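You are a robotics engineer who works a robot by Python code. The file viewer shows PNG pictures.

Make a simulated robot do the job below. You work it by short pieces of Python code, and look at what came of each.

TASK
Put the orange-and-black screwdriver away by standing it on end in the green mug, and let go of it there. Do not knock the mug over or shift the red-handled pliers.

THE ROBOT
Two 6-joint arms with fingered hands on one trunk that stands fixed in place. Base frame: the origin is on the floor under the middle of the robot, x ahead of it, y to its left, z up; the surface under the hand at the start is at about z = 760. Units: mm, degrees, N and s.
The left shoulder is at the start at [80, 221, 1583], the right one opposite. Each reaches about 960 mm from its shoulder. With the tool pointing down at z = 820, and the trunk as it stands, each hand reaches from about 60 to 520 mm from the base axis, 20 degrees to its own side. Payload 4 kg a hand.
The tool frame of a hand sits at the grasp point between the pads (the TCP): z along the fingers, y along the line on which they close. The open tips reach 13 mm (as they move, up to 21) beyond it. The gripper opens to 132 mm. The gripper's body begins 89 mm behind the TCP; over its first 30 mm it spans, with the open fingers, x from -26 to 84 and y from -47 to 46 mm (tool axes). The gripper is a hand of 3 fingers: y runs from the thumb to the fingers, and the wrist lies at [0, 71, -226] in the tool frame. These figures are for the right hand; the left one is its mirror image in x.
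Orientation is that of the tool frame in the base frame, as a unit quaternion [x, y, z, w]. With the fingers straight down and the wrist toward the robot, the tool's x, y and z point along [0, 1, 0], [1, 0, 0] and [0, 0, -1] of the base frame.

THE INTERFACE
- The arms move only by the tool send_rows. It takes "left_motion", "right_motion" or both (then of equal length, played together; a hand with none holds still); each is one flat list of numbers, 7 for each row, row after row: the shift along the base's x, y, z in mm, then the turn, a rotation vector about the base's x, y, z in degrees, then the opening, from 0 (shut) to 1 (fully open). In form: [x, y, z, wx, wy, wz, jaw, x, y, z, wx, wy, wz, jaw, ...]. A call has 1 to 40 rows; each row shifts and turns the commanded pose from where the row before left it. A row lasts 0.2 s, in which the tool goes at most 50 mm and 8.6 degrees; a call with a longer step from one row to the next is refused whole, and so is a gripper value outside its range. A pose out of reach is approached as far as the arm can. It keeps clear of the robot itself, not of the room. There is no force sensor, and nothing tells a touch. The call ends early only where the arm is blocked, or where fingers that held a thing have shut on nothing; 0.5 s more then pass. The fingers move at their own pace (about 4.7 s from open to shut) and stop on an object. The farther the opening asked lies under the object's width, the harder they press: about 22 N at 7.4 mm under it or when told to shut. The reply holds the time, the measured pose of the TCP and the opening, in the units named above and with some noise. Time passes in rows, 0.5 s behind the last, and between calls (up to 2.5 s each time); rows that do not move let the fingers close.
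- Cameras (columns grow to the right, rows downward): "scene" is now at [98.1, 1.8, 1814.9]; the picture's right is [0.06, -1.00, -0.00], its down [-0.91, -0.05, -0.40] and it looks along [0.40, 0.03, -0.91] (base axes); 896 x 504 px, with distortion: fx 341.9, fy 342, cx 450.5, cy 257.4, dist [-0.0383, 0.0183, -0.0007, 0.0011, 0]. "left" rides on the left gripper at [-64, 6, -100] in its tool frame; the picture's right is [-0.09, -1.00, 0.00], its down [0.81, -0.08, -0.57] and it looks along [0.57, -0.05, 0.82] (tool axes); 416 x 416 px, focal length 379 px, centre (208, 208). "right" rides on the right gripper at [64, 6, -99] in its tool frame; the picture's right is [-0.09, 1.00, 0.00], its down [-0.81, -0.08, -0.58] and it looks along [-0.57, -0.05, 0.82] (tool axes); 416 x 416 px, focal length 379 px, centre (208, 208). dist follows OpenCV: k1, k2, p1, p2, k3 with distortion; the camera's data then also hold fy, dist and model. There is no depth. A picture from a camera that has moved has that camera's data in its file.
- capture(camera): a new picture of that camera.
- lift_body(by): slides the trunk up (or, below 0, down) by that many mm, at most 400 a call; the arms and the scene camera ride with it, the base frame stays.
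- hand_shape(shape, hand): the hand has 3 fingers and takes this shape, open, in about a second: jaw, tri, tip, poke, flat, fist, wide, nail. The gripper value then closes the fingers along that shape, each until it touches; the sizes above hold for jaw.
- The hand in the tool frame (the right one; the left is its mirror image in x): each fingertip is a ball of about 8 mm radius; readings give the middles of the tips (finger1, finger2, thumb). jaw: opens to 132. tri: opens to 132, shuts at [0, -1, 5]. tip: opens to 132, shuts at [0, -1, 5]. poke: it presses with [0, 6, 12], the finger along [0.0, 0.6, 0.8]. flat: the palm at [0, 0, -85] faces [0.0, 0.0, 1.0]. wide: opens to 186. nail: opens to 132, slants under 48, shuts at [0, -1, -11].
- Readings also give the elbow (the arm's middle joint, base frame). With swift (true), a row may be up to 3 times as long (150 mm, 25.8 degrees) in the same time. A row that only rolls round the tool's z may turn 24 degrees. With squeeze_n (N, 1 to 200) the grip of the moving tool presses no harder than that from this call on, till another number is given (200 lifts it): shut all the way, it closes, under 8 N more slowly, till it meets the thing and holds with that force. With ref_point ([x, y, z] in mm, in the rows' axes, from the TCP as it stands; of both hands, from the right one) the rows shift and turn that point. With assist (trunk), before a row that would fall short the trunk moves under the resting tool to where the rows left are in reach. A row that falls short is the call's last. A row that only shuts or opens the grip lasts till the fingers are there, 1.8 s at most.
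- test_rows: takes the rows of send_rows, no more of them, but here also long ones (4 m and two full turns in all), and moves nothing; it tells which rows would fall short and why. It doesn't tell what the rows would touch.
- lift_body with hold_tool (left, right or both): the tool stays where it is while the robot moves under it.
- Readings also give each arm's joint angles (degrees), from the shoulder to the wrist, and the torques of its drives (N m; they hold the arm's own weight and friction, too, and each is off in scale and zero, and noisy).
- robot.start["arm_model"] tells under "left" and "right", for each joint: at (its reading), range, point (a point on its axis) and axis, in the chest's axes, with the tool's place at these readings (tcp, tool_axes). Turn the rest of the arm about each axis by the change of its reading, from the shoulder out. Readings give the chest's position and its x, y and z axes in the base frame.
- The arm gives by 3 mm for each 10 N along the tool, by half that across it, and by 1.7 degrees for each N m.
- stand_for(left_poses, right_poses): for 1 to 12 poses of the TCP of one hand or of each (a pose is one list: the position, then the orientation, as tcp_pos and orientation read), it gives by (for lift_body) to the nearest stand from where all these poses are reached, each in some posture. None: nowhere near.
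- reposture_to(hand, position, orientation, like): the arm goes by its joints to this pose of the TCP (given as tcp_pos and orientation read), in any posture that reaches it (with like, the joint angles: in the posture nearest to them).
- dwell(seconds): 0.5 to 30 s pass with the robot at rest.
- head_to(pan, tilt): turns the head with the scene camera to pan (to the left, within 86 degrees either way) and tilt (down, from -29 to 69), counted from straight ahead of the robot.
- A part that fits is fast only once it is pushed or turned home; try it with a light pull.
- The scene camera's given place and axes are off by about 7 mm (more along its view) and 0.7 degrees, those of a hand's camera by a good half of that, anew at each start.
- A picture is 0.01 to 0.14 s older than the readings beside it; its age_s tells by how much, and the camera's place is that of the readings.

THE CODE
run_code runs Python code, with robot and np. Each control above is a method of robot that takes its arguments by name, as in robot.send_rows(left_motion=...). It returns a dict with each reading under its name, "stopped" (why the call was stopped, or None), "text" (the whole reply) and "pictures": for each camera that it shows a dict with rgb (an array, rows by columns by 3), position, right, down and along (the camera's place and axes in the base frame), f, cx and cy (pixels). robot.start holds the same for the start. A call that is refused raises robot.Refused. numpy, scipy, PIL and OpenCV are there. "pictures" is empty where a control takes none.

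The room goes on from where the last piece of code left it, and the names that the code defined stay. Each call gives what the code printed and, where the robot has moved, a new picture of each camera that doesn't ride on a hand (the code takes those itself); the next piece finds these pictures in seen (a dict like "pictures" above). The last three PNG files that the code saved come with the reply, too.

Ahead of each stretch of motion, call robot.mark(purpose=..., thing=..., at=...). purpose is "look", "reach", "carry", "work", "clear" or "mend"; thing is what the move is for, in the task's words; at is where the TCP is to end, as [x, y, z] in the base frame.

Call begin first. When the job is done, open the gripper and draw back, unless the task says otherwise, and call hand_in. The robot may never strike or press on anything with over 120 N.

Request:
begin()

```text
The code runs in /workdir/runs/start0.
clock: 0.0
left_tcp_pos: [560.4, 86.9, 945.1]
left_orientation: [0.708, 0.707, 0.001, -0.001]
left_width: 131.8
left_shape: jaw
left_fingertips: [[-12.7, 74.4, 5.6], [11.3, 73.6, 4.6], [-0.6, -74.9, 4.3]]
left_joint angles: [-13.6, 34.0, 0.0, 41.8, 9.5, -114.5, 14.5]
left_joint torques: [-1.94, 19.15, 0.58, 7.59, 0.04, -0.47, 0.03]
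left_elbow: [313.4, 164.2, 1294.2]
right_tcp_pos: [482.3, -479.4, 944.8]
right_orientation: [0.707, 0.708, 0.0, -0.001]
right_width: 132.3
right_shape: jaw
right_fingertips: [[12.4, 73.3, 4.4], [-11.3, 73.5, 4.8], [0.3, -75.5, 4.3]]
right_joint angles: [28.7, 27.3, 0.0, 53.0, -19.9, -115.2, -31.5]
right_joint torques: [0.16, 16.94, -0.93, 6.12, -0.34, -0.25, 0.01]
right_elbow: [261.9, -319.6, 1265.9]
trunk travel left (down, up): [-835.0, 5.0]
chest position: [4.6, -1.1, 1581.9]
chest axes: [[1.0, -0.0004, -0.003], [0.0004, 1.0, 0.001], [0.003, -0.001, 1.0]]
head pan, tilt: [3.4, 66.0]
at 0 s; pictures: scene
```

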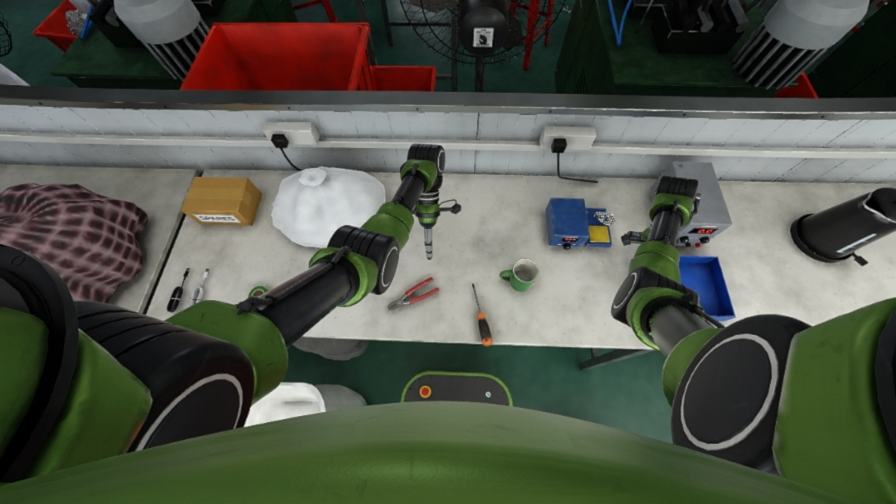

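```python
import cv2, json
from PIL import Image
st=robot.start
print({k:v for k,v in st.items() if k not in('pictures','text')})
p=robot.capture(camera='scene')['pictures']['scene']
print({k:v for k,v in p.items() if k!='rgb'})
S0=p
im=Image.fromarray(p['rgb'])
im.crop((370,230,570,370)).resize((1200,840),Image.BICUBIC).save('s.png')
for c in('left','right'):
    q=robot.capture(camera=c)['pictures'][c]
    print({k:v for k,v in q.items() if k!='rgb'})
    Image.fromarray(q['rgb']).resize((832,832),Image.BICUBIC).save(c+'.png')
    globals()[c+'0']=q
```

```text
{'stopped': None, 'clock': 0.0, 'left_tcp_pos': [560.4, 86.9, 945.1], 'left_orientation': [0.708, 0.707, 0.001, -0.001], 'left_width': 131.8, 'left_shape': 'jaw', 'left_fingertips': [[-12.7, 74.4, 5.6], [11.3, 73.6, 4.6], [-0.6, -74.9, 4.3]], 'left_joint angles': [-13.6, 34.0, 0.0, 41.8, 9.5, -114.5, 14.5], 'left_joint torques': [-1.94, 19.15, 0.58, 7.59, 0.04, -0.47, 0.03], 'left_elbow': [313.4, 164.2, 1294.2], 'right_tcp_pos': [482.3, -479.4, 944.8], 'right_orientation': [0.707, 0.708, 0.0, -0.001], 'right_width': 132.3, 'right_shape': 'jaw', 'right_fingertips': [[12.4, 73.3, 4.4], [-11.3, 73.5, 4.8], [0.3, -75.5, 4.3]], 'right_joint angles': [28.7, 27.3, 0.0, 53.0, -19.9, -115.2, -31.5], 'right_joint torques': [0.16, 16.94, -0.93, 6.12, -0.34, -0.25, 0.01], 'right_elbow': [261.9, -319.6, 1265.9], 'trunk travel left (down, up)': [-835.0, 5.0], 'chest position': [4.6, -1.1, 1581.9], 'chest axes': [[1.0, -0.0004, -0.003], [0.0004, 1.0, 0.001], [0.003, -0.001, 1.0]], 'head pan, tilt': [3.4, 66.0], 'arm_model': {'left': {'at': [-13.62, 33.99, 0.0, 41.77, 9.53, -114.55, 14.49], 'range': [[-107.0, 107.0], [-66.0, 124.0], [0.0, 0.0], [2.0, 147.0], [-164.0, 164.0], [-115.0, 115.0], [-172.0, 172.0]], 'point': [[74.9,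 222.6, 103.8], [75.2, 222.5, 0.1], [136.6, 207.6, -92.9], [310.4, 165.4, -288.8], [404.6, 142.6, -352.2], [623.9, 89.4, -408.7], [579.2, 89.4, -462.5]], 'axis': [[-0.003, 0.001, 1.0], [-0.2354, -0.9719, 0.0003], [0.0, 0.0, 0.0], [-0.2354, -0.9719, 0.0003], [-0.9428, 0.2285, 0.2429], [-0.1931, -0.9679, 0.161], [0.639, 0.0005, 0.7692]], 'slides': [False, False, False, False, False, False, False], 'tcp': [554.3, 89.2, -634.6], 'tool_axes': [[0.0006, 1.0, -0.0011], [1.0, -0.0006, 0.005], [0.005, -0.0011, -1.0]]}, 'right': {'at': [28.68, 27.29, 0.0, 53.02, -19.87, -115.19, -31.49], 'range': [[-107.0, 107.0], [-66.0, 124.0], [0.0, 0.0], [2.0, 147.0], [-164.0, 164.0], [-115.0, 115.0], [-172.0, 172.0]], 'point': [[74.9, -219.1, 104.2], [75.2, -219.2, 0.6], [120.7, -244.0, -99.2], [256.6, -318.2, -314.6], [345.8, -367.0, -370.1], [547.1, -477.0, -408.5], [502.3, -477.1, -462.3]], 'axis': [[0.003, -0.001, -1.0], [-0.4799, -0.8773, -0.0006], [0.0, 0.0, 0.0], [-0.4799, -0.8773, -0.0006], [0.8654, -0.4732, -0.1651], [-0.4022, -0.8522, 0.3347], [-0.639, -0.0005, -0.7692]], 'slides': [False, False, False, False, False, False, False], 'tcp': [477.5, -477.2, -634.5], 'tool_axes': [[0.0004, 1.0, -0.0011], [1.0, -0.0004, 0.005], [0.005, -0.0011, -1.0]]}}}
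{'position': array([9.8100e+01, 1.8000e+00, 1.8149e+03]), 'right': array([ 0.0594, -0.9982, -0.0012]), 'down': array([-0.9132, -0.0539, -0.4039]), 'along': array([ 0.4031,  0.0251, -0.9148]), 'f': 341.9, 'cx': 450.5, 'cy': 257.4, 'fy': 342.0, 'dist': array([-0.0383,  0.0183, -0.0007,  0.0011,  0.    ]), 'model': 'radial', 'age_s': 0.049}
{'position': array([ 566.5,   22.4, 1043.6]), 'right': array([-9.958e-01, -9.150e-02,  6.000e-04]), 'down': array([-0.0745,  0.8138,  0.5762]), 'along': array([-0.0532,  0.5738, -0.8172]), 'f': 379.4, 'cx': 208.0, 'cy': 208.0, 'age_s': 0.033}
{'position': array([ 488.9, -414.8, 1043.8]), 'right': array([ 9.956e-01, -9.320e-02, -9.000e-04]), 'down': array([-0.0759, -0.8157,  0.5735]), 'along': array([-0.0542, -0.571 , -0.8192]), 'f': 379.4, 'cx': 208.0, 'cy': 208.0, 'age_s': 0.043}
at 0 s; pictures: s.png, left.png, right.png
```

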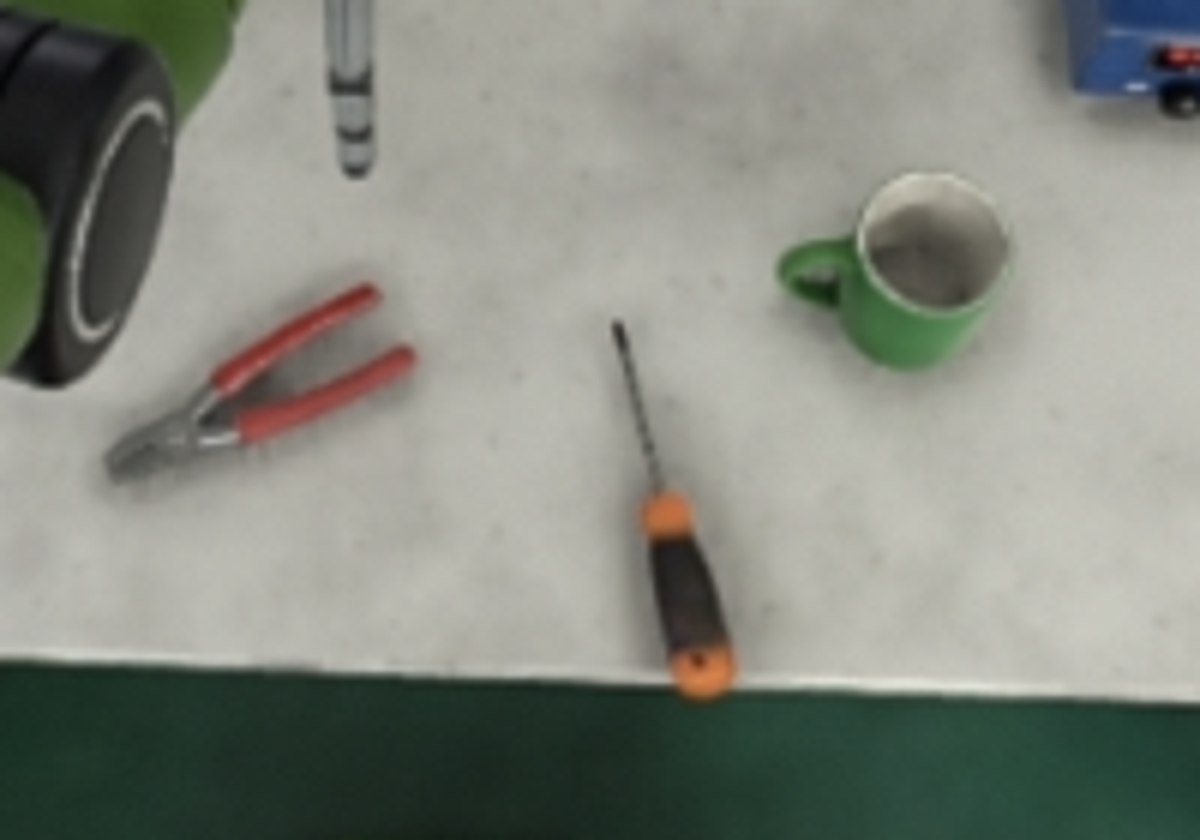

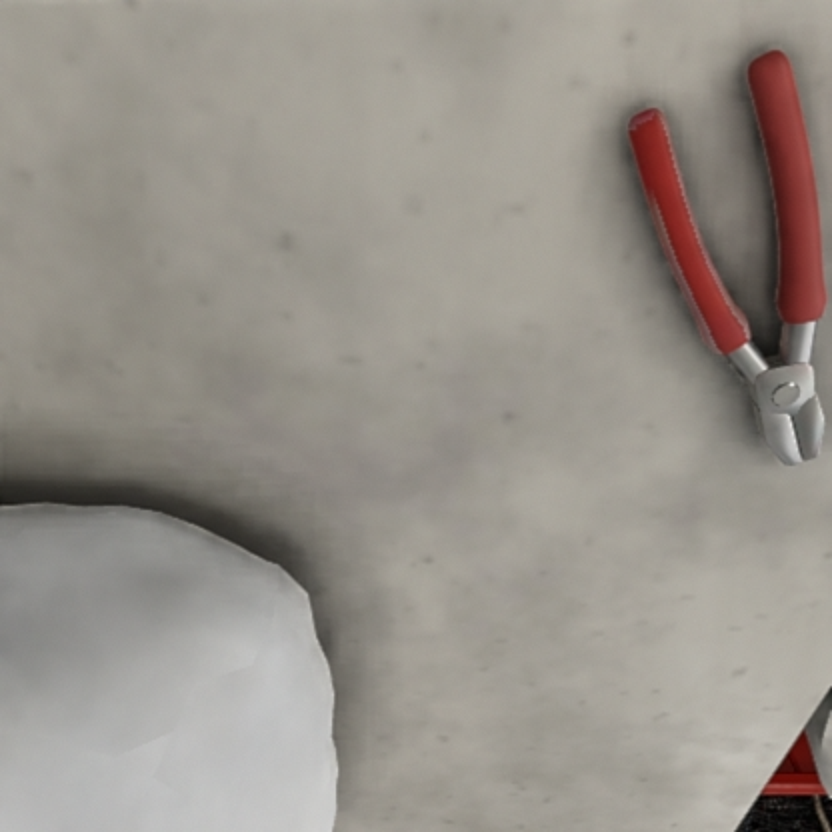

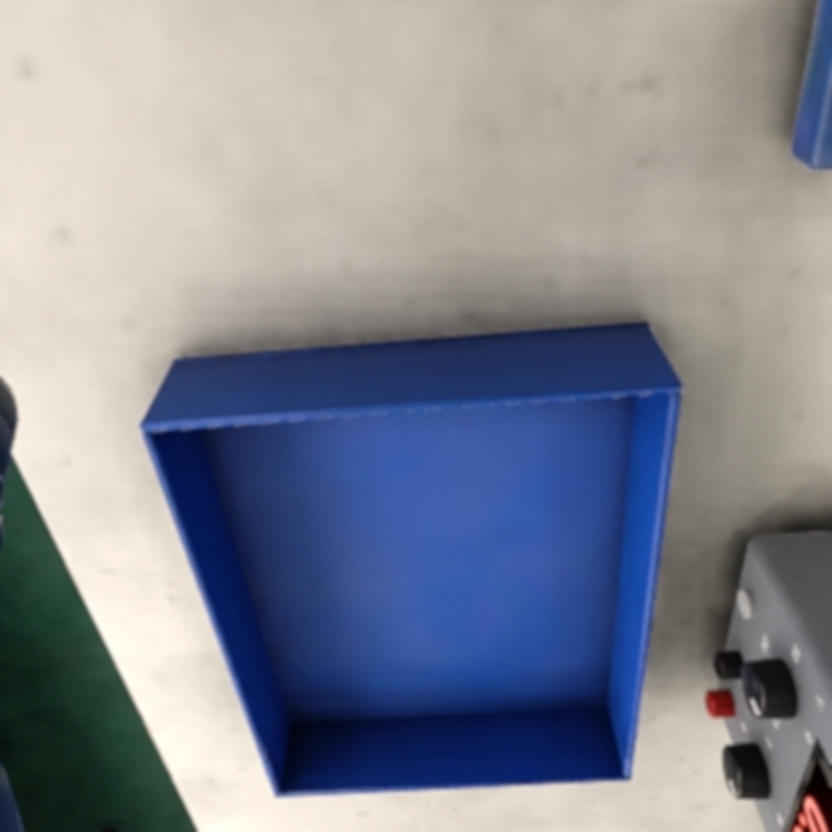

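```python
from scipy.spatial.transform import Rotation as Rot
def ray(p,u,v):
    K=np.array([[p['f'],0,p['cx']],[0,p.get('fy',p['f']),p['cy']],[0,0,1]])
    d=p.get('dist',np.zeros(5))
    x,y=cv2.undistortPoints(np.array([[[u,v]]],float),K,np.array(d,float))[0,0]
    r=x*p['right']+y*p['down']+p['along']
    return np.array(p['position'],float), r/np.linalg.norm(r)
def onz(p,u,v,z):
    o,r=ray(p,u,v); return o+r*(z-o[2])/r[2]
def proj(p,P):
    P=np.atleast_2d(np.array(P,float))-p['position']
    c=np.stack([P@p['right'],P@p['down'],P@p['along']],1)
    K=np.array([[p['f'],0,p['cx']],[0,p.get('fy',p['f']),p['cy']],[0,0,1]])
    return cv2.projectPoints(c,np.zeros(3),np.zeros(3),K,np.array(p.get('dist',np.zeros(5)),float))[0][:,0]
def tri(l):
    A=np.zeros((3,3));b=np.zeros(3)
    for o,r in l:
        M=np.eye(3)-np.outer(r,r);A+=M;b+=M@o
    X=np.linalg.solve(A,b)
    return X,[np.linalg.norm(np.cross(X-o,r)) for o,r in l]
np.set_printoptions(precision=1,suppress=True)
def c(u,v): return 370+u/6-.5,230+v/6-.5
print('tip',onz(S0,*c(617,322),765))
print('handle front',onz(S0,*c(664,493),773))
print('handle end',onz(S0,*c(707,699),774))
print('edge',onz(S0,*c(100,661),760),onz(S0,*c(1100,700),760))
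for z in (840,850,860):
  print('mug',z,[onz(S0,*c(*a),z) for a in[(934,243),(857,243),(1011,243),(934,172),(934,316)]])
print('mug base',onz(S0,*c(905,369),760))
print(tri([ray(S0,*c(372,292)),ray(left0,645/2,115/2)]))
print(tri([ray(S0,*c(410,356)),ray(left0,770/2,57/2)]))
print(tri([ray(S0,*c(112,468)),ray(left0,798/2,461/2)]))
im.crop((490,245,550,305)).resize((960,960),Image.BICUBIC).save('m.png')
im.crop((450,275,520,355)).resize((840,960),Image.BICUBIC).save('d.png')
```

```text
tip [473.6 -45.6 765. ]
handle front [378.1 -72.9 773. ]
handle end [273.8 -96.9 774. ]
edge [276.5 211.1 760. ] [ 286.8 -297.1  760. ]
mug 840 [array([ 498.9, -202.8,  840. ]), array([ 496.6, -163.4,  840. ]), array([ 501.2, -242.2,  840. ]), array([ 538.7, -203.9,  840. ]), array([ 459.2, -201.7,  840. ])]
mug 850 [array([ 494.8, -200.7,  850. ]), array([ 492.6, -161.7,  850. ]), array([ 497.1, -239.7,  850. ]), array([ 534.2, -201.8,  850. ]), array([ 455.5, -199.6,  850. ])]
mug 860 [array([ 490.7, -198.6,  860. ]), array([ 488.5, -160. ,  860. ]), array([ 493. , -237.2,  860. ]), array([ 529.7, -199.7,  860. ]), array([ 451.8, -197.5,  860. ])]
mug base [ 457.6 -201.9  760. ]
(array([481.3,  84.8, 767.3]), [np.float64(3.336179818858857), np.float64(3.3361798188588265)])
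(array([445.6,  61.8, 770.2]), [np.float64(2.733758016805244), np.float64(2.7337580168052362)])
(array([374.7, 217. , 775.8]), [np.float64(2.3461354013497813), np.float64(2.346135401349638)])
at 0 s; pictures: m.png, d.png
```

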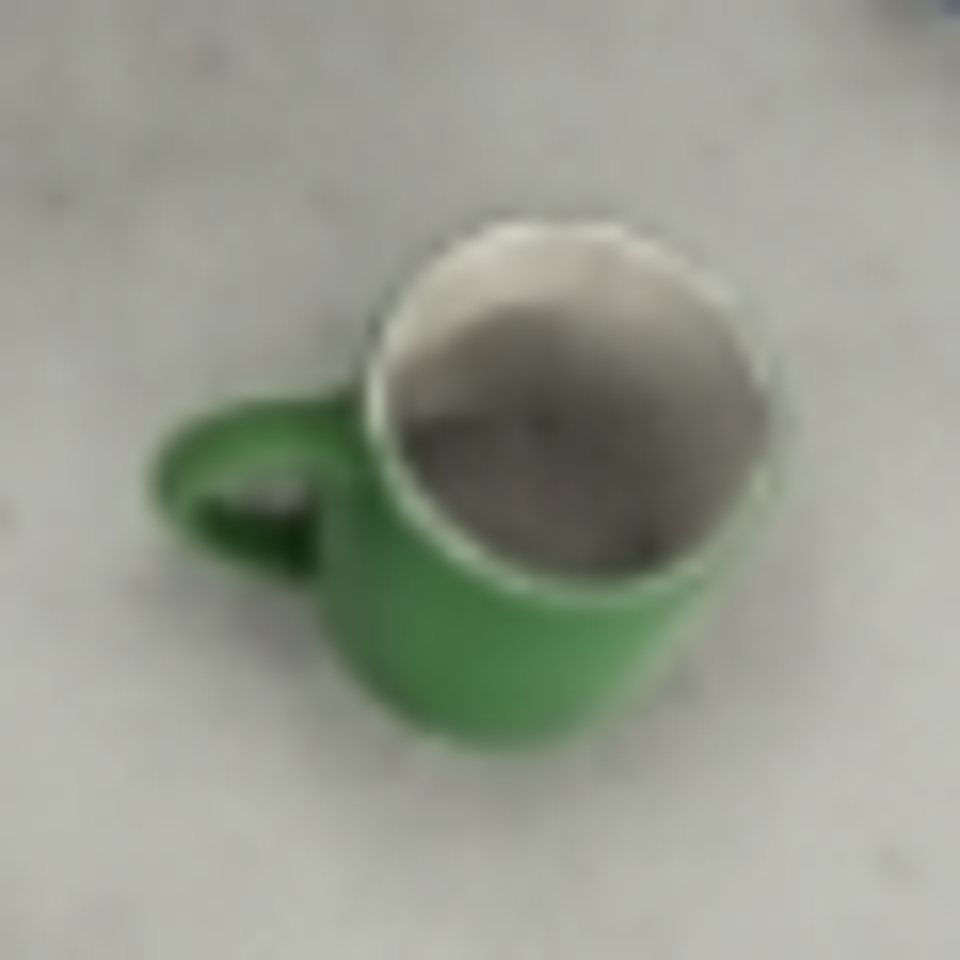

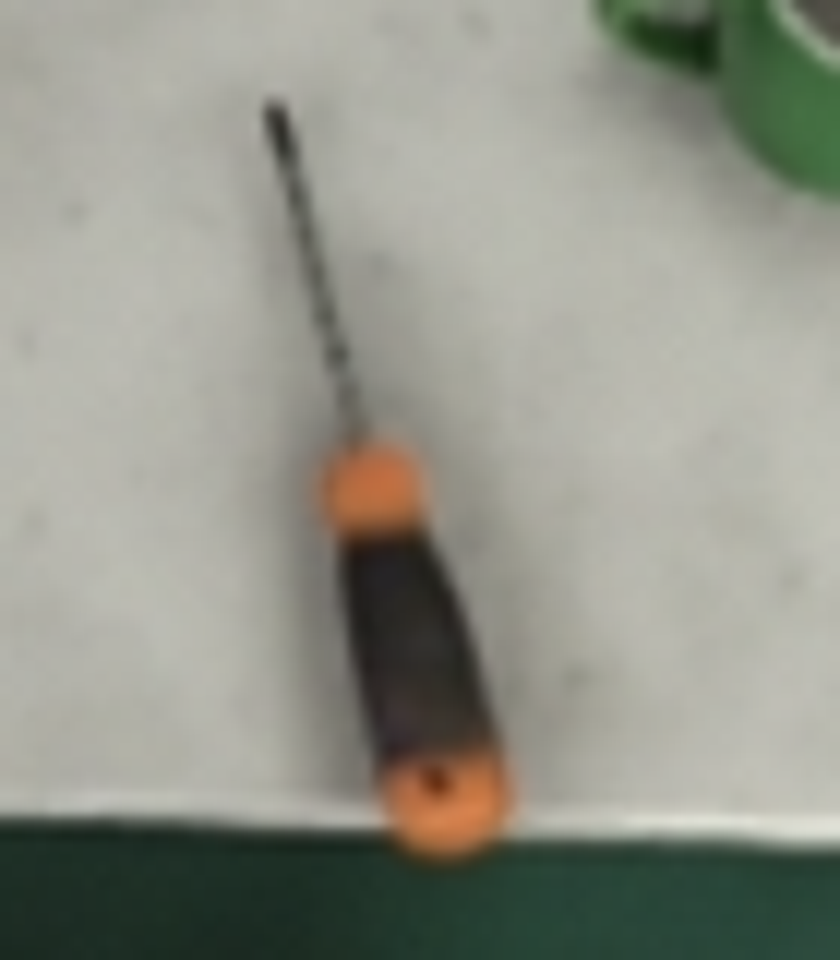

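```python
from scipy.optimize import least_squares
AM=st['arm_model']; CP=np.array(st['chest position']); CA=np.array(st['chest axes']).T
def fk(h,q,dz=0):
    m=AM[h]; R=np.eye(3); t=np.zeros(3); pts=[]
    for i in range(7):
        a=np.array(m['axis'][i]);p=np.array(m['point'][i])
        pts.append(R@p+t)
        if np.linalg.norm(a)<.5: continue
        Ri=Rot.from_rotvec(a/np.linalg.norm(a)*np.radians(q[i]-m['at'][i])).as_matrix()
        t=t+R@(p-Ri@p); R=R@Ri
    P=R@np.array(m['tcp'])+t; T=R@np.array(m['tool_axes']).T
    o=CP+[0,0,dz]
    return CA@P+o, CA@T, [CA@x+o for x in pts]
idx=[0,1,3,4,5,6]
def ik(h,P,T,q0,dz=0):
    def f(x):
        q=np.zeros(7);q[idx]=x
        p,t,_=fk(h,q,dz)
        return np.r_[p-P,300*Rot.from_matrix(t@T.T).as_rotvec()]
    s=least_squares(f,np.array(q0)[idx])
    q=np.zeros(7);q[idx]=s.x
    rg=np.array(AM[h]['range'])[idx]
    return q,np.linalg.norm(s.fun),np.min(np.minimum(s.x-rg[:,0],rg[:,1]-s.x))
def Rz(a): return Rot.from_euler('z',a,degrees=True).as_matrix()
def Ry(a): return Rot.from_euler('y',a,degrees=True).as_matrix()
TA=np.array([[-1,0,0],[0,1,0],[0,0,-1.]]).T
TB=np.array([[1,0,0],[0,-1,0],[0,0,-1.]]).T
def track(h,q,P0,T0,P1,T1,dz0=0,dz1=0,n=12):
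    rv=Rot.from_matrix(T1@T0.T).as_rotvec(); mm=999;me=0;tr=0
    for s in np.linspace(0,1,n+1)[1:]:
        qn,e,m=ik(h,P0+(P1-P0)*s,Rot.from_rotvec(rv*s).as_matrix()@T0,q,dz0+(dz1-dz0)*s)
        tr+=np.abs(qn-q).max();q=qn;mm=min(mm,m);me=max(me,e)
    return q,round(me,1),round(mm,1),round(tr)
G=np.array([322,-86,778.])
for h in('right','left'):
  q0=np.array(AM[h]['at']);P0,T0,_=fk(h,q0)
  for nm,TT in(('A',TA),('B',TB)):
    for al in(0,15):
      Tg=Rz(14)@Ry(-al)@TT
      r=track(h,q0,P0,T0,G,Tg)
      print(h,nm,al,r)
      for yaw in(-120,-90,-60,-30,0,30,60,90,120):
        Tf=Rz(yaw)@Ry(70-al)@TT
        ax=Rz(yaw)@Ry(70)@[1,0,0]
        Pf=np.array([495,-200,810])-ax*105
        r1=track(h,r[0],G+[0,0,60],Tg,Pf+[0,0,110],Tf,n=8)
        r2=track(h,r1[0],Pf+[0,0,110],Tf,Pf,Tf,n=2)
        if r1[2]>-5 and r2[1]<60: print('    ',yaw,r1,r2)
```

```text
right A 0 (array([-42. ,  -2. ,   0. ,  62.3, -34.8, -83.3, -50.6]), np.float64(0.0), np.float64(0.8), 76)
     60 (array([ -25.2,   23.1,    0. ,   46.1,  -70.9,  -96.7, -143.2]), np.float64(0.0), np.float64(12.4), 93) (array([ -25.4,   33.6,    0. ,   12.1,  -69.5,  -84.5, -119.3]), np.float64(39.3), np.float64(10.1), 39)
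     90 (array([ -29.7,    5.4,    0. ,   71.1,  -77.6,  -75.1, -156.6]), np.float64(0.0), np.float64(15.4), 106) (array([ -29.7,   21.5,    0. ,   25.4,  -86.8,  -71. , -125.9]), np.float64(0.0), np.float64(23.4), 46)
     120 (array([ -27.4,   -9.8,    0. ,   87.4,  -80.8,  -44.3, -164.6]), np.float64(0.0), np.float64(7.4), 114) (array([ -27.4,   -0.3,    0. ,   56.7, -102.8,  -45. , -134.1]), np.float64(0.0), np.float64(21.6), 31)
right A 15 (array([-48.3,  -8.8,   0. ,  67.6, -41.2, -77.6, -34.2]), np.float64(0.0), np.float64(1.3), 86)
     30 (array([ -17.1,   28.1,    0. ,   47.5,  -54.8, -110.1, -127.6]), np.float64(0.0), np.float64(4.9), 101) (array([ -17.1,   38.7,    0. ,   12.1,  -50. ,  -91.4, -105.9]), np.float64(31.6), np.float64(10.1), 41)
     60 (array([ -23.3,   14.8,    0. ,   67.9,  -63.1,  -93.6, -145.8]), np.float64(0.0), np.float64(18.8), 112) (array([ -23.3,   28.9,    0. ,   24.5,  -64.5,  -80.5, -119.6]), np.float64(0.0), np.float64(22.5), 43)
     90 (array([ -26.2,    1.1,    0. ,   85.2,  -63.7,  -70.9, -161.2]), np.float64(0.0), np.float64(10.8), 127) (array([ -26.2,    7.9,    0. ,   57.3,  -72.1,  -62.8, -139.9]), np.float64(0.0), np.float64(20.5), 28)
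right B 0 (array([-14.3,  -7.5,   0. ,  68. ,  44. , -67.7,  70.1]), np.float64(0.0), np.float64(-4.1), 107)
     -120 (array([ 20. , -12.2,   0. ,  89.6,  81.4, -37.2, 165.9]), np.float64(0.0), np.float64(6.1), 99) (array([ 20. ,  -3. ,   0. ,  59.7, 108.3, -39. , 132.1]), np.float64(0.0), np.float64(22.2), 34)
     -90 (array([ 24.3,   2.3,   0. ,  74.8,  78.3, -70.1, 158.4]), np.float64(0.0), np.float64(13.6), 89) (array([ 24.3,  15.4,   0. ,  35.6,  88.6, -67.1, 130.5]), np.float64(0.0), np.float64(25.2), 39)
     -60 (array([ 20.7,  19.5,   0. ,  51.9,  72.7, -93.4, 146.5]), np.float64(0.0), np.float64(18.0), 78) (array([ 20.8,  32.7,   0. ,  12.1,  72.8, -82. , 119.8]), np.float64(31.3), np.float64(10.1), 40)
right B 15 (array([-14.3, -15. ,   0. ,  72.9,  51. , -55.6,  55.5]), np.float64(0.0), np.float64(-3.4), 104)
     -90 (array([ 20.4,  -1.4,   0. ,  88. ,  62.9, -65.9, 164.2]), np.float64(0.0), np.float64(7.8), 109) (array([ 20.4,   5. ,   0. ,  61. ,  73.2, -58.1, 142.6]), np.float64(0.0), np.float64(17.6), 27)
     -60 (array([ 18.5,  12.2,   0. ,  71.5,  63.8, -89.8, 148.8]), np.float64(0.0), np.float64(23.2), 93) (array([ 18.5,  23.2,   0. ,  34.6,  66.2, -78.7, 125.3]), np.float64(0.0), np.float64(30.0), 37)
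     -30 (array([  12.7,   25.7,    0. ,   51.6,   57. , -107.6,  131.4]), np.float64(0.0), np.float64(7.4), 81) (array([ 12.8,  38.1,   0. ,  12.1,  53. , -89.1, 107.8]), np.float64(25.7), np.float64(10.1), 40)
     0 (array([   5.1,   38.9,    0. ,   28.7,   41.2, -117.5,  108.5]), np.float64(0.0), np.float64(-3.6), 101) (array([   5.2,   40.7,    0. ,   12.1,   36.7, -100.7,   95.9]), np.float64(50.7), np.float64(8.9), 22)
left A 0 (array([-46.7,   2.1,   0. ,  57.6,  39.7, -29.5, 120.9]), np.float64(0.0), np.float64(2.3), 112)
     60 (array([-27.8,  25.9,   0. ,  41.7,  89.4, -48. , 150.1]), np.float64(0.0), np.float64(21.9), 69) (array([-29. ,  34.2,   0. ,  12.1, 109.4, -45.8, 120. ]), np.float64(46.7), np.float64(10.1), 35)
     90 (array([-35.4,   9.8,   0. ,  65.5,  85.8, -12.3, 167.7]), np.float64(0.0), np.float64(4.3), 67) (array([-35.7,  29.7,   0. ,  12.1, 158.9, -33.9,  90.9]), np.float64(8.6), np.float64(5.1), 83)
left A 15 (array([-56.3,  -1. ,   0. ,  59.6,   6. , -16.4, 149.8]), np.float64(0.0), np.float64(2.4), 146)
     60 (array([-31. ,  20.9,   0. ,  59. ,  62.7, -43.9, 168.9]), np.float64(0.0), np.float64(3.1), 66) (array([-31.4,  36.7,   0. ,  12.1, 100. , -36.9, 120.7]), np.float64(14.9), np.float64(10.1), 48)
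left B 0 (array([-55.3,  32.3,   0. ,  12.1, -13.2, -81.3, -14.3]), np.float64(13.5), np.float64(0.8), 56)
left B 15 (array([-62.4,  30.9,   0. ,  12.1, -20.3, -80.6,   2. ]), np.float64(9.9), np.float64(0.8), 65)
     90 (array([-29.3,  35.2,   0. ,  35.5,  59.9, -95.4,  -0.4]), np.float64(0.0), np.float64(8.4), 114) (array([-30.3,  39.6,   0. ,  12.1,  59.7, -80.2, -15.4]), np.float64(47.7), np.float64(10.1), 29)
     120 (array([-32.6,  16.6,   0. ,  65.3,  65.1, -71.3,  24.3]), np.float64(0.0), np.float64(11.1), 120) (array([-32.7,  35.5,   0. ,  12.1,  80.2, -60.5, -11.6]), np.float64(2.3), np.float64(10.1), 53)
at 0 s; pictures: none, as the robot has not moved
```

```python
P0=np.array(st['right_tcp_pos']);T0=Rot.from_quat(st['right_orientation']).as_matrix()
camP=T0.T@(right0['position']-P0); camR=T0.T@np.stack([right0['right'],right0['down'],right0['along']],1)
def cam(P,T):
    R=T@camR
    return dict(position=P+T@camP,right=R[:,0],down=R[:,1],along=R[:,2],f=379.4,cx=208,cy=208)
Tg=Rz(14.4)@TA
Ppre=np.array([322,-85,880.])
rv=Rot.from_matrix(Tg@T0.T).as_rotvec();print(np.degrees(rv))
pts=[[495,-200,855],[495,-200,760],[474,-46,765],[378,-73,773],[274,-97,774]]
for s in(.5,.6,.7,.75,.8,.85,.9,1):
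  for sr in (s,min(1,s+.15)):
    P=P0+(Ppre-P0)*s;P[2]=945-65*s**4;T=Rot.from_rotvec(rv*sr).as_matrix()@T0
    print(s,sr,P,proj(cam(P,T),pts).round().tolist())
```

```text
[  0.   -0.1 104.3]
0.5 0.5 [ 402.1 -282.2  940.9] [[447.0, 123.0], [379.0, 72.0], [627.0, -161.0], [522.0, -329.0], [346.0, -616.0]]
0.5 0.65 [ 402.1 -282.2  940.9] [[412.0, 179.0], [358.0, 116.0], [597.0, -20.0], [559.0, -189.0], [490.0, -500.0]]
0.6 0.6 [ 386.1 -242.8  936.6] [[368.0, 218.0], [326.0, 147.0], [544.0, 5.0], [475.0, -138.0], [361.0, -387.0]]
0.6 0.75 [ 386.1 -242.8  936.6] [[324.0, 247.0], [295.0, 172.0], [504.0, 96.0], [484.0, -43.0], [451.0, -296.0]]
0.7 0.7 [ 370.1 -203.3  929.4] [[285.0, 281.0], [267.0, 199.0], [463.0, 113.0], [418.0, -10.0], [344.0, -232.0]]
0.7 0.85 [ 370.1 -203.3  929.4] [[234.0, 291.0], [228.0, 208.0], [419.0, 172.0], [411.0, 52.0], [402.0, -166.0]]
0.75 0.75 [ 362.1 -183.6  924.4] [[243.0, 306.0], [234.0, 220.0], [425.0, 154.0], [387.0, 37.0], [328.0, -174.0]]
0.75 0.9 [ 362.1 -183.6  924.4] [[188.0, 307.0], [192.0, 221.0], [378.0, 200.0], [376.0, 87.0], [376.0, -120.0]]
0.8 0.8 [ 354.1 -163.9  918.4] [[198.0, 326.0], [200.0, 236.0], [386.0, 188.0], [355.0, 76.0], [308.0, -126.0]]
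0.8 0.9500000000000001 [ 354.1 -163.9  918.4] [[138.0, 319.0], [155.0, 230.0], [339.0, 223.0], [340.0, 115.0], [348.0, -83.0]]
0.85 0.85 [ 346.  -144.2  911.1] [[150.0, 344.0], [164.0, 249.0], [347.0, 217.0], [322.0, 109.0], [285.0, -88.0]]
0.85 1 [ 346.  -144.2  911.1] [[85.0, 329.0], [115.0, 235.0], [299.0, 242.0], [304.0, 137.0], [320.0, -55.0]]
0.9 0.9 [ 338.  -124.4  902.4] [[98.0, 360.0], [124.0, 260.0], [308.0, 241.0], [288.0, 137.0], [259.0, -57.0]]
0.9 1 [ 338.  -124.4  902.4] [[50.0, 345.0], [89.0, 246.0], [275.0, 253.0], [274.0, 149.0], [281.0, -43.0]]
1 1 [322. -85. 880.] [[-28.0, 388.0], [32.0, 274.0], [226.0, 281.0], [212.0, 179.0], [197.0, -17.0]]
1 1 [322. -85. 880.] [[-28.0, 388.0], [32.0, 274.0], [226.0, 281.0], [212.0, 179.0], [197.0, -17.0]]
at 0 s; pictures: none, as the robot has not moved
```

```python
cur=dict(P=P0.copy(),T=T0.copy(),j=1.0)
def mkrows(poses):
    rows=[];P=cur['P'];T=cur['T']
    for Pn,Tn,j in poses:
        w=np.degrees(Rot.from_matrix(Tn@T.T).as_rotvec())
        rows+=[float(x) for x in np.r_[Pn-P,w,j]];P,T=Pn,Tn
    return rows
def go(poses,**k):
    r=robot.send_rows(right_motion=mkrows(poses),**k)
    cur.update(P=np.array(poses[-1][0],float),T=poses[-1][1],j=poses[-1][2])
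    print(r['stopped'],{k:v for k,v in r.items() if k.startswith('right') or k in('clock','chest position')})
    return r
def slerp(Ta,Tb,s): return Rot.from_rotvec(Rot.from_matrix(Tb@Ta.T).as_rotvec()*s).as_matrix()@Ta
def ease(n):
    t=np.linspace(0,1,n+1)[1:]; return 0.35*t+0.65*(3*t*t-2*t**3)
P1=np.array([335,-148,905.])
print(proj(cam(P1,slerp(T0,Tg,.92)),pts).round().tolist())
poses=[]
for s in ease(16):
    P=P0+(P1-P0)*s;P[2]=P0[2]+(P1[2]-P0[2])*s**2
    poses.append((P,slerp(T0,Tg,.92*s),1-.53*s))
t=robot.test_rows(right_motion=mkrows(poses));print(t['text'])
R_=np.array(mkrows(poses)).reshape(-1,7);print(np.linalg.norm(R_[:,:3],axis=1).max(),np.linalg.norm(R_[:,3:6],axis=1).max())
```

```text
[[126.0, 357.0], [145.0, 258.0], [329.0, 245.0], [320.0, 142.0], [310.0, -47.0]]
right hand would fall short: row 2, 3 (row 2: joint 5 at its end (1 is at the shoulder); short by 16.0 mm and 4.0 degrees; another posture of the arm reaches the last pose; with assist the robot looks for a place from which the rows are in reach)
right fingertips at the last pose, as now bent (base frame): [[315.0, -74.0, 900.0], [339.0, -72.0, 901.0], [342.0, -221.0, 901.0]]
30.128163400704246 7.917348112007632
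at 0 s; pictures: scene
```

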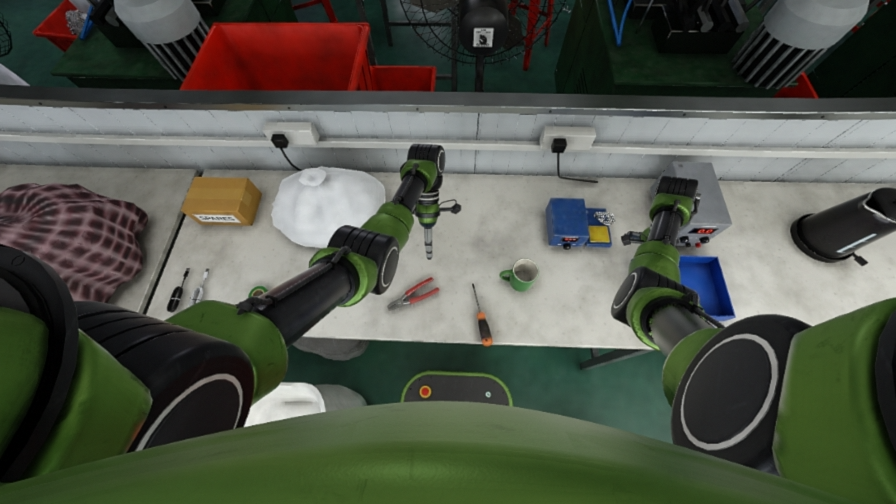

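```python
def along(poses,q):
    for P,T,j in poses:
        q,e,m=ik('right',P,T,q);print(P,q,round(e,1),round(m,1))
    return q
q0=np.array(AM['right']['at'])
T1=slerp(T0,Tg,.92)
poses=[]
for s in ease(16):
    P=P0+(P1-P0)*s
    poses.append((P,Ry(-7*np.sin(np.pi*s**.8))@slerp(T0,T1,s),1-.53*s))
along(poses,q0)
t=robot.test_rows(right_motion=mkrows(poses));print(t['text'])
R_=np.array(mkrows(poses)).reshape(-1,7);print(np.linalg.norm(R_[:,:3],axis=1).max(),np.linalg.norm(R_[:,3:6],axis=1).max())
```

```text
[ 478.  -469.7  943.6] [  27.9   24.9    0.    56.7  -20.7 -114.8  -33.9] 0.0 0.2
[ 471.7 -455.6  941.9] [  26.6   21.1    0.    62.6  -21.9 -114.5  -37.2] 0.0 0.5
[ 463.8 -437.8  939.8] [  24.8   16.8    0.    68.8  -23.4 -113.7  -40.8] 0.0 1.3
[ 454.5 -416.7  937.3] [  22.5   12.3    0.    74.7  -25.1 -112.3  -44.5] 0.0 2.7
[ 444.  -393.2  934.4] [  19.5    7.8    0.    80.2  -26.8 -110.5  -48.1] 0.0 4.5
[ 432.7 -367.7  931.4] [  15.9    3.4    0.    84.9  -28.6 -108.4  -51.3] 0.0 6.6
[ 420.8 -341.   928.2] [  11.6   -0.5    0.    88.8  -30.3 -106.3  -54.1] 0.0 8.7
[ 408.6 -313.7  924.9] [   6.7   -4.     0.    91.9  -32.  -104.4  -56.5] 0.0 10.6
[ 396.5 -286.4  921.6] [   1.3   -7.     0.    94.1  -33.5 -102.8  -58.5] 0.0 12.2
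[ 384.6 -259.7  918.4] [  -4.4   -9.3    0.    95.6  -34.8 -101.8  -60.2] 0.0 13.2
[ 373.3 -234.2  915.4] [ -10.   -10.9    0.    96.4  -35.7 -101.1  -61.7] 0.0 13.9
[ 362.8 -210.7  912.5] [ -15.5  -12.1    0.    96.9  -36.3 -100.6  -63.1] 0.0 14.4
[ 353.5 -189.6  910. ] [ -20.3  -12.7    0.    97.   -36.6 -100.3  -64.4] 0.0 14.7
[ 345.6 -171.8  907.9] [ -24.5  -13.1    0.    96.9  -36.7 -100.1  -65.5] 0.0 14.9
[ 339.3 -157.7  906.2] [-27.7 -13.2   0.   96.7 -36.7 -99.9 -66.5] 0.0 15.1
[ 335. -148.  905.] [-29.9 -13.3   0.   96.5 -36.6 -99.7 -67.1] 0.0 15.3
every row is in reach
right fingertips at the last pose, as now bent (base frame): [[315.0, -74.0, 901.0], [339.0, -72.0, 901.0], [342.0, -221.0, 901.0]]
30.0974127787758 7.936586383868013
at 0 s; pictures: scene
```

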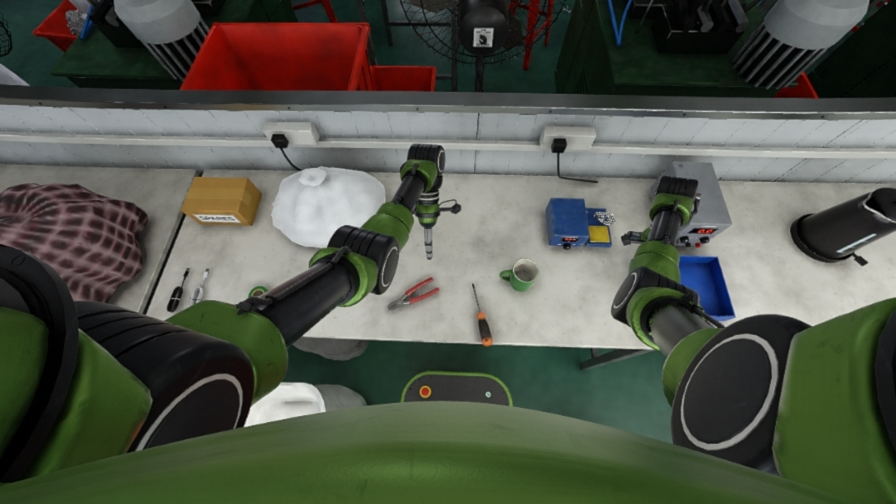

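```python
robot.mark(purpose='reach',thing='orange-and-black screwdriver',at=[322,-85,783])
r=go(poses)
def snap(n):
    q=robot.capture(camera='right')['pictures']['right']
    Image.fromarray(q['rgb']).resize((1248,1248),Image.BICUBIC).save(n+'.png');return q
H1=snap('h1')
```

```text
None {'clock': 4.6, 'right_tcp_pos': [335.1, -146.2, 906.2], 'right_orientation': [-0.051, 0.999, 0.002, 0.0], 'right_width': 61.5, 'right_shape': 'jaw', 'right_fingertips': [[11.4, 38.5, 4.9], [-11.6, 39.2, 5.7], [-0.5, -40.4, 4.6]], 'right_joint angles': [-30.4, -13.6, 0.0, 97.2, -36.3, -100.3, -66.7], 'right_joint torques': [-0.25, 3.0, -0.9, 6.59, -0.48, -0.18, 0.05], 'right_elbow': [36.4, -247.0, 1209.5], "right joints allow a turn about the tool's z of": [30.0, -90.0], 'chest position': [2.9, -0.4, 1582.8]}
at 5 s; pictures: scene, h1.png
```

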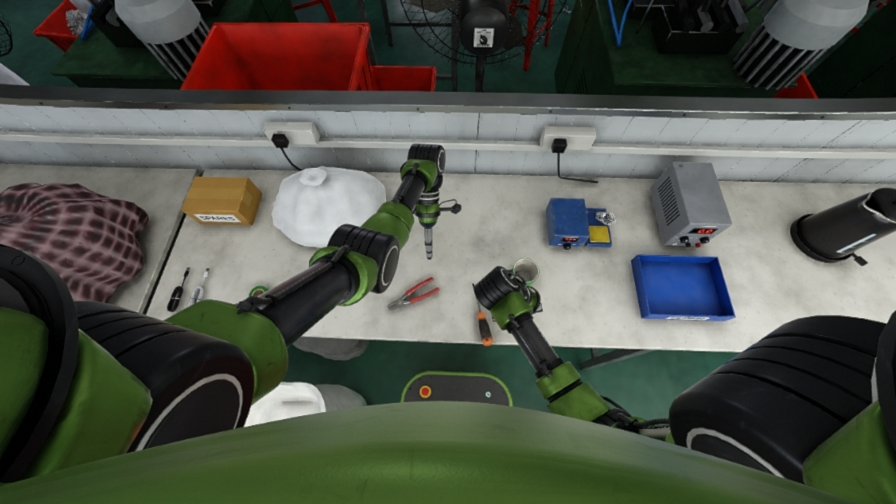

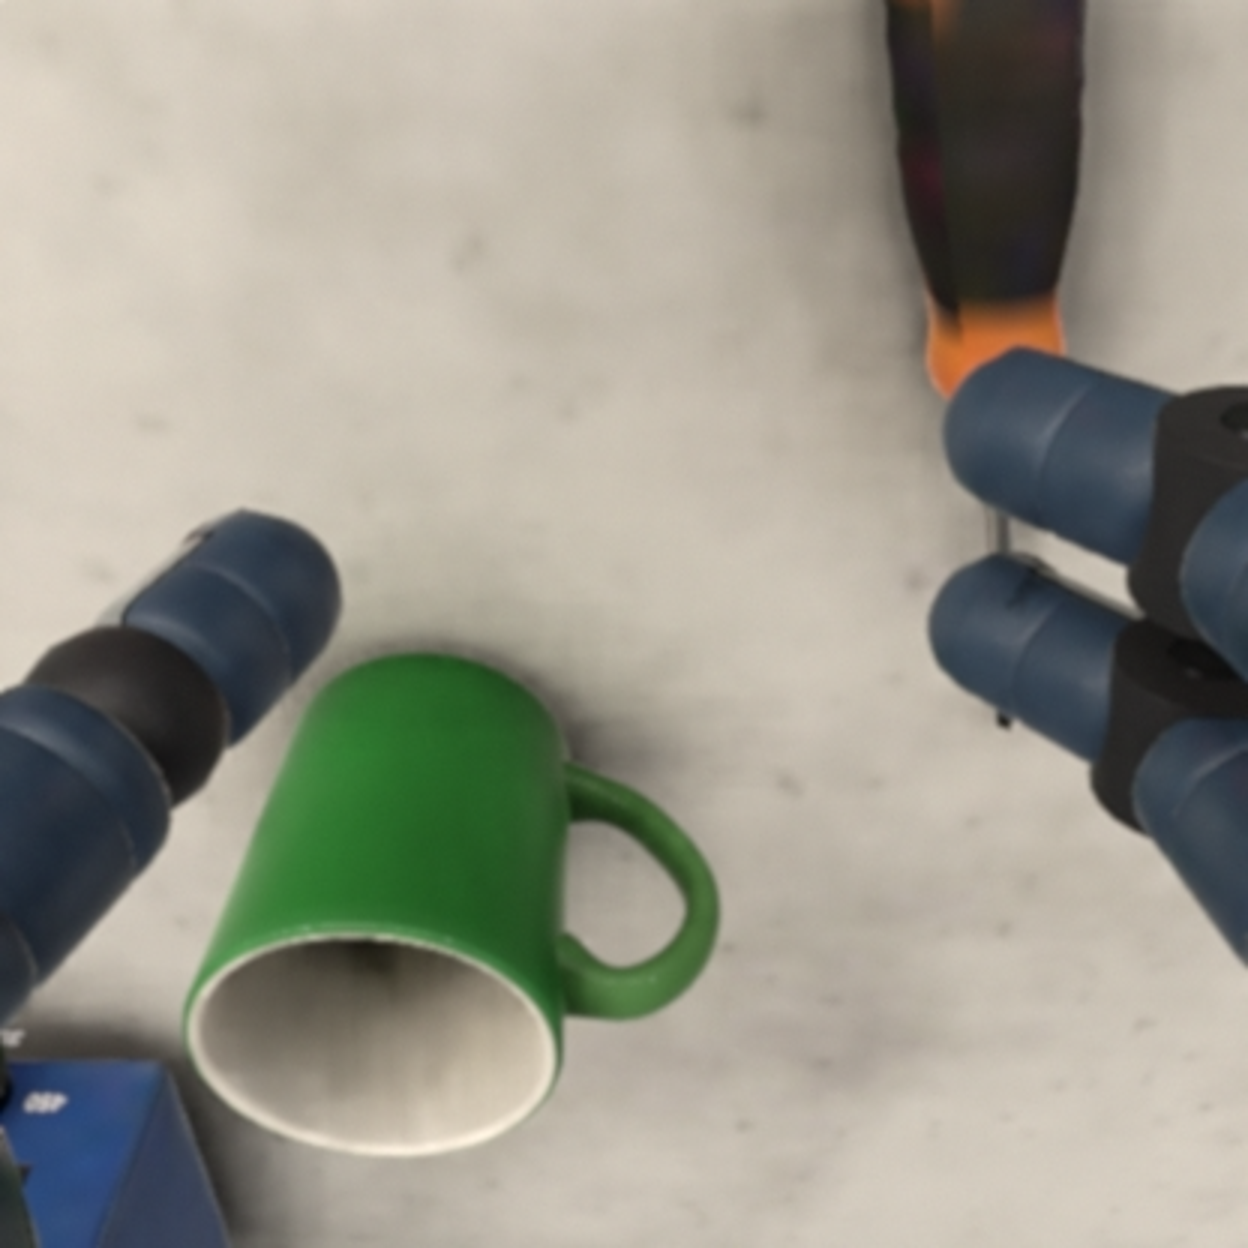

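```python
def h(u,v): return u/3-.5+0,v/3-.5
print({k:v for k,v in H1.items() if k!='rgb'})
print('tip',tri([ray(S0,*c(617,322)),ray(H1,*h(1005,726))]))
print('band',tri([ray(S0,*c(671,535)),ray(H1,*h(1005,308))]))
for z in(770,775,780):
  print(z,'tip',onz(H1,*h(1005,726),z))
  for a,b in(((886,10),(1085,10)),((897,150),(1081,150)),((928,295),(1058,295)),((927,355),(1064,350))):
    A=onz(H1,*h(*a),z);B=onz(H1,*h(*b),z);print('   ',(A+B)/2,np.linalg.norm(A-B))
rim=[(186,1025),(215,975),(280,940),(360,930),(450,945),(520,985),(560,1055),(530,1110),(470,1145),(400,1157),(320,1145),(240,1108),(200,1065)]
srim=[(370,390),(410,285),(500,225),(600,218),(710,275),(785,410),(755,520),(680,585),(590,603),(480,570),(400,490)]
srim=[(490+u/16-.5,245+v/16-.5) for u,v in srim]
def circ(P):
    s=least_squares(lambda x:np.linalg.norm(P[:,:2]-x[:2],axis=1)-x[2],[495,-200,40]);return s.x,np.std(s.fun).round(2)
for z in(840,845,850,855,860,865):
    print(z,circ(np.array([onz(H1,*h(*a),z) for a in rim])),circ(np.array([onz(S0,*a,z) for a in srim])))
base=[(315,700),(350,670),(420,653),(480,665),(530,695),(560,735)]
for z in(755,760,765): print(z,circ(np.array([onz(H1,*h(*a),z) for a in base])))
Tn=Rot.from_quat(r['right_orientation']).as_matrix()
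print((proj(H1,[Tn@np.array(f)+r['right_tcp_pos'] for f in r['right_fingertips']])+.5)*3)
# table height from the tray's corners
S1=seen['scene']
Image.fromarray(S1['rgb']).crop((620,235,750,335)).resize((1040,800),Image.BICUBIC).save('t.png')
```

```text
{'position': array([ 270.2, -147.3, 1006.4]), 'right': array([-0.,  1.,  0.]), 'down': array([0.8, 0. , 0.6]), 'along': array([ 0.6,  0. , -0.8]), 'f': 379.4, 'cx': 208.0, 'cy': 208.0, 'age_s': 0.031}
tip (array([469.4, -43.7, 771. ]), [np.float64(2.5204808040499747), np.float64(2.520480804050114)])
band (array([347.3, -74.5, 795.4]), [np.float64(3.3644521157052365), np.float64(3.3644521157051037)])
770 tip [467.9 -41.8 770. ]
    [296.8 -80.1 770. ] 36.65252098578286
    [321.1 -74.8 770. ] 36.15187397027758
    [349.9 -68.3 770. ] 27.439073507622673
    [362.5 -65.3 770. ] 29.602843275195916
775 tip [463.8 -44.1 775. ]
    [296.2 -81.6 775. ] 35.87729846070285
    [320.  -76.3 775. ] 35.38724042606697
    [348.2 -70.  775. ] 26.858720853062128
    [360.6 -67.  775. ] 28.976725608630854
780 tip [459.6 -46.3 780. ]
    [295.7 -83.  780. ] 35.10207593562283
    [318.9 -77.8 780. ] 34.62260688185636
    [346.5 -71.7 780. ] 26.278368198501568
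    [358.6 -68.8 780. ] 28.350607942065796
840 (array([ 513.4, -204.5,   44.4]), np.float64(0.55)) (array([ 499.4, -204.1,   39.7]), np.float64(0.28))
845 (array([ 506.1, -202.8,   43.1]), np.float64(0.54)) (array([ 497.3, -203.1,   39.5]), np.float64(0.28))
850 (array([ 498.8, -201. ,   41.8]), np.float64(0.52)) (array([ 495.3, -202. ,   39.3]), np.float64(0.28))
855 (array([ 491.5, -199.3,   40.4]), np.float64(0.5)) (array([ 493.2, -201. ,   39.1]), np.float64(0.28))
860 (array([ 484.2, -197.6,   39.1]), np.float64(0.49)) (array([ 491.1, -199.9,   38.9]), np.float64(0.28))
865 (array([ 476.9, -195.9,   37.8]), np.float64(0.47)) (array([ 489.1, -198.9,   38.7]), np.float64(0.27))
755 (array([ 494.7, -200.7,   38.5]), np.float64(0.23))
760 (array([ 490.2, -199.6,   37.7]), np.float64(0.22))
765 (array([ 485.8, -198.6,   37. ]), np.float64(0.22))
[[996.7 434.7]
 [981.7 616.8]
 [262.2 593.4]]
at 5 s; pictures: t.png
```

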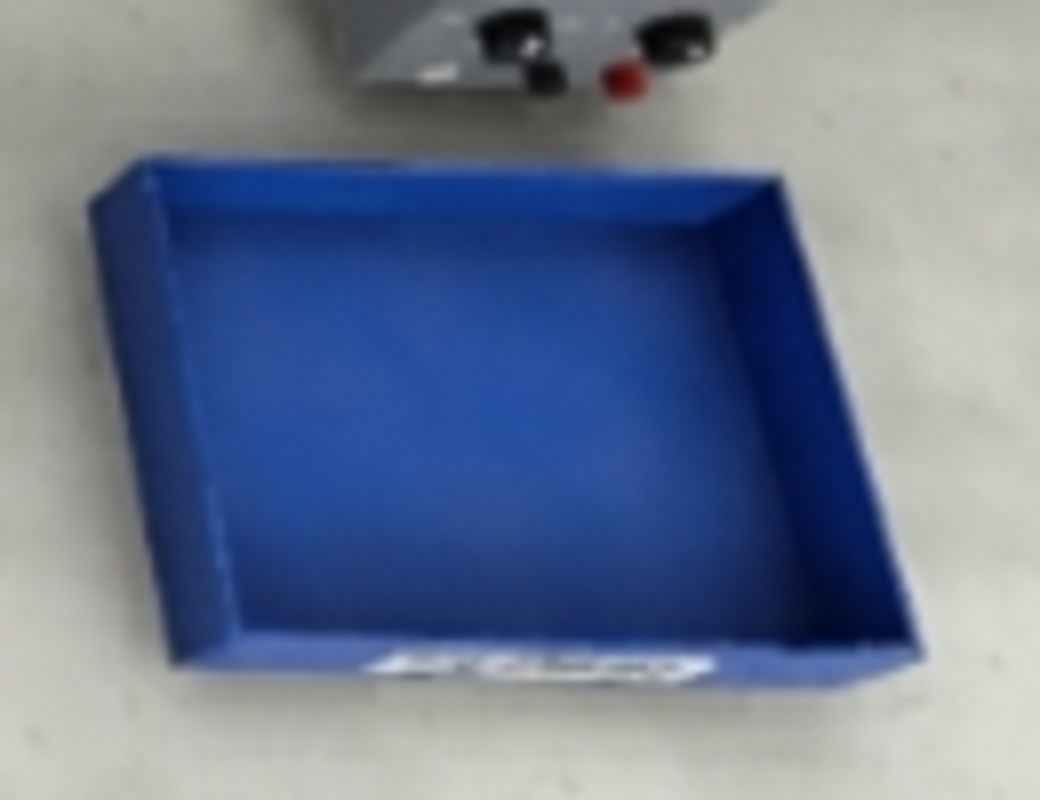

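```python
Tg=Rz(13.2)@TA
P2=np.array([318,-81,828.])
Pa=cur['P'].copy();Ta=cur['T'].copy()
poses=[]
C=np.array([P2[0],P2[1],890])
for s in ease(6):
    poses.append(((1-s)**2*Pa+2*s*(1-s)*C+s*s*P2,slerp(Ta,Tg,s),.47))
print(robot.test_rows(right_motion=mkrows(poses+[(P2-[0,0,50],Tg,.47)]))['text'])
r=go(poses)
H2=snap('h2')
```

```text
every row is in reach
right fingertips at the last pose, as now bent (base frame): [[297.0, -44.0, 773.0], [320.0, -39.0, 773.0], [327.0, -119.0, 774.0]]
None {'clock': 6.5, 'right_tcp_pos': [317.6, -79.2, 829.2], 'right_orientation': [-0.112, 0.994, 0.003, -0.001], 'right_width': 61.5, 'right_shape': 'jaw', 'right_fingertips': [[11.4, 38.5, 4.9], [-11.6, 39.2, 5.7], [-0.5, -40.4, 4.6]], 'right_joint angles': [-43.6, -6.8, 0.0, 77.3, -33.4, -93.0, -54.2], 'right_joint torques': [0.75, 5.53, -0.86, 5.19, -0.45, 0.0, 0.04], 'right_elbow': [75.4, -223.9, 1202.9], "right joints allow a turn about the tool's z of": [240.0, -100.0], 'chest position': [3.0, -0.1, 1582.8]}
at 7 s; pictures: scene, h2.png
```

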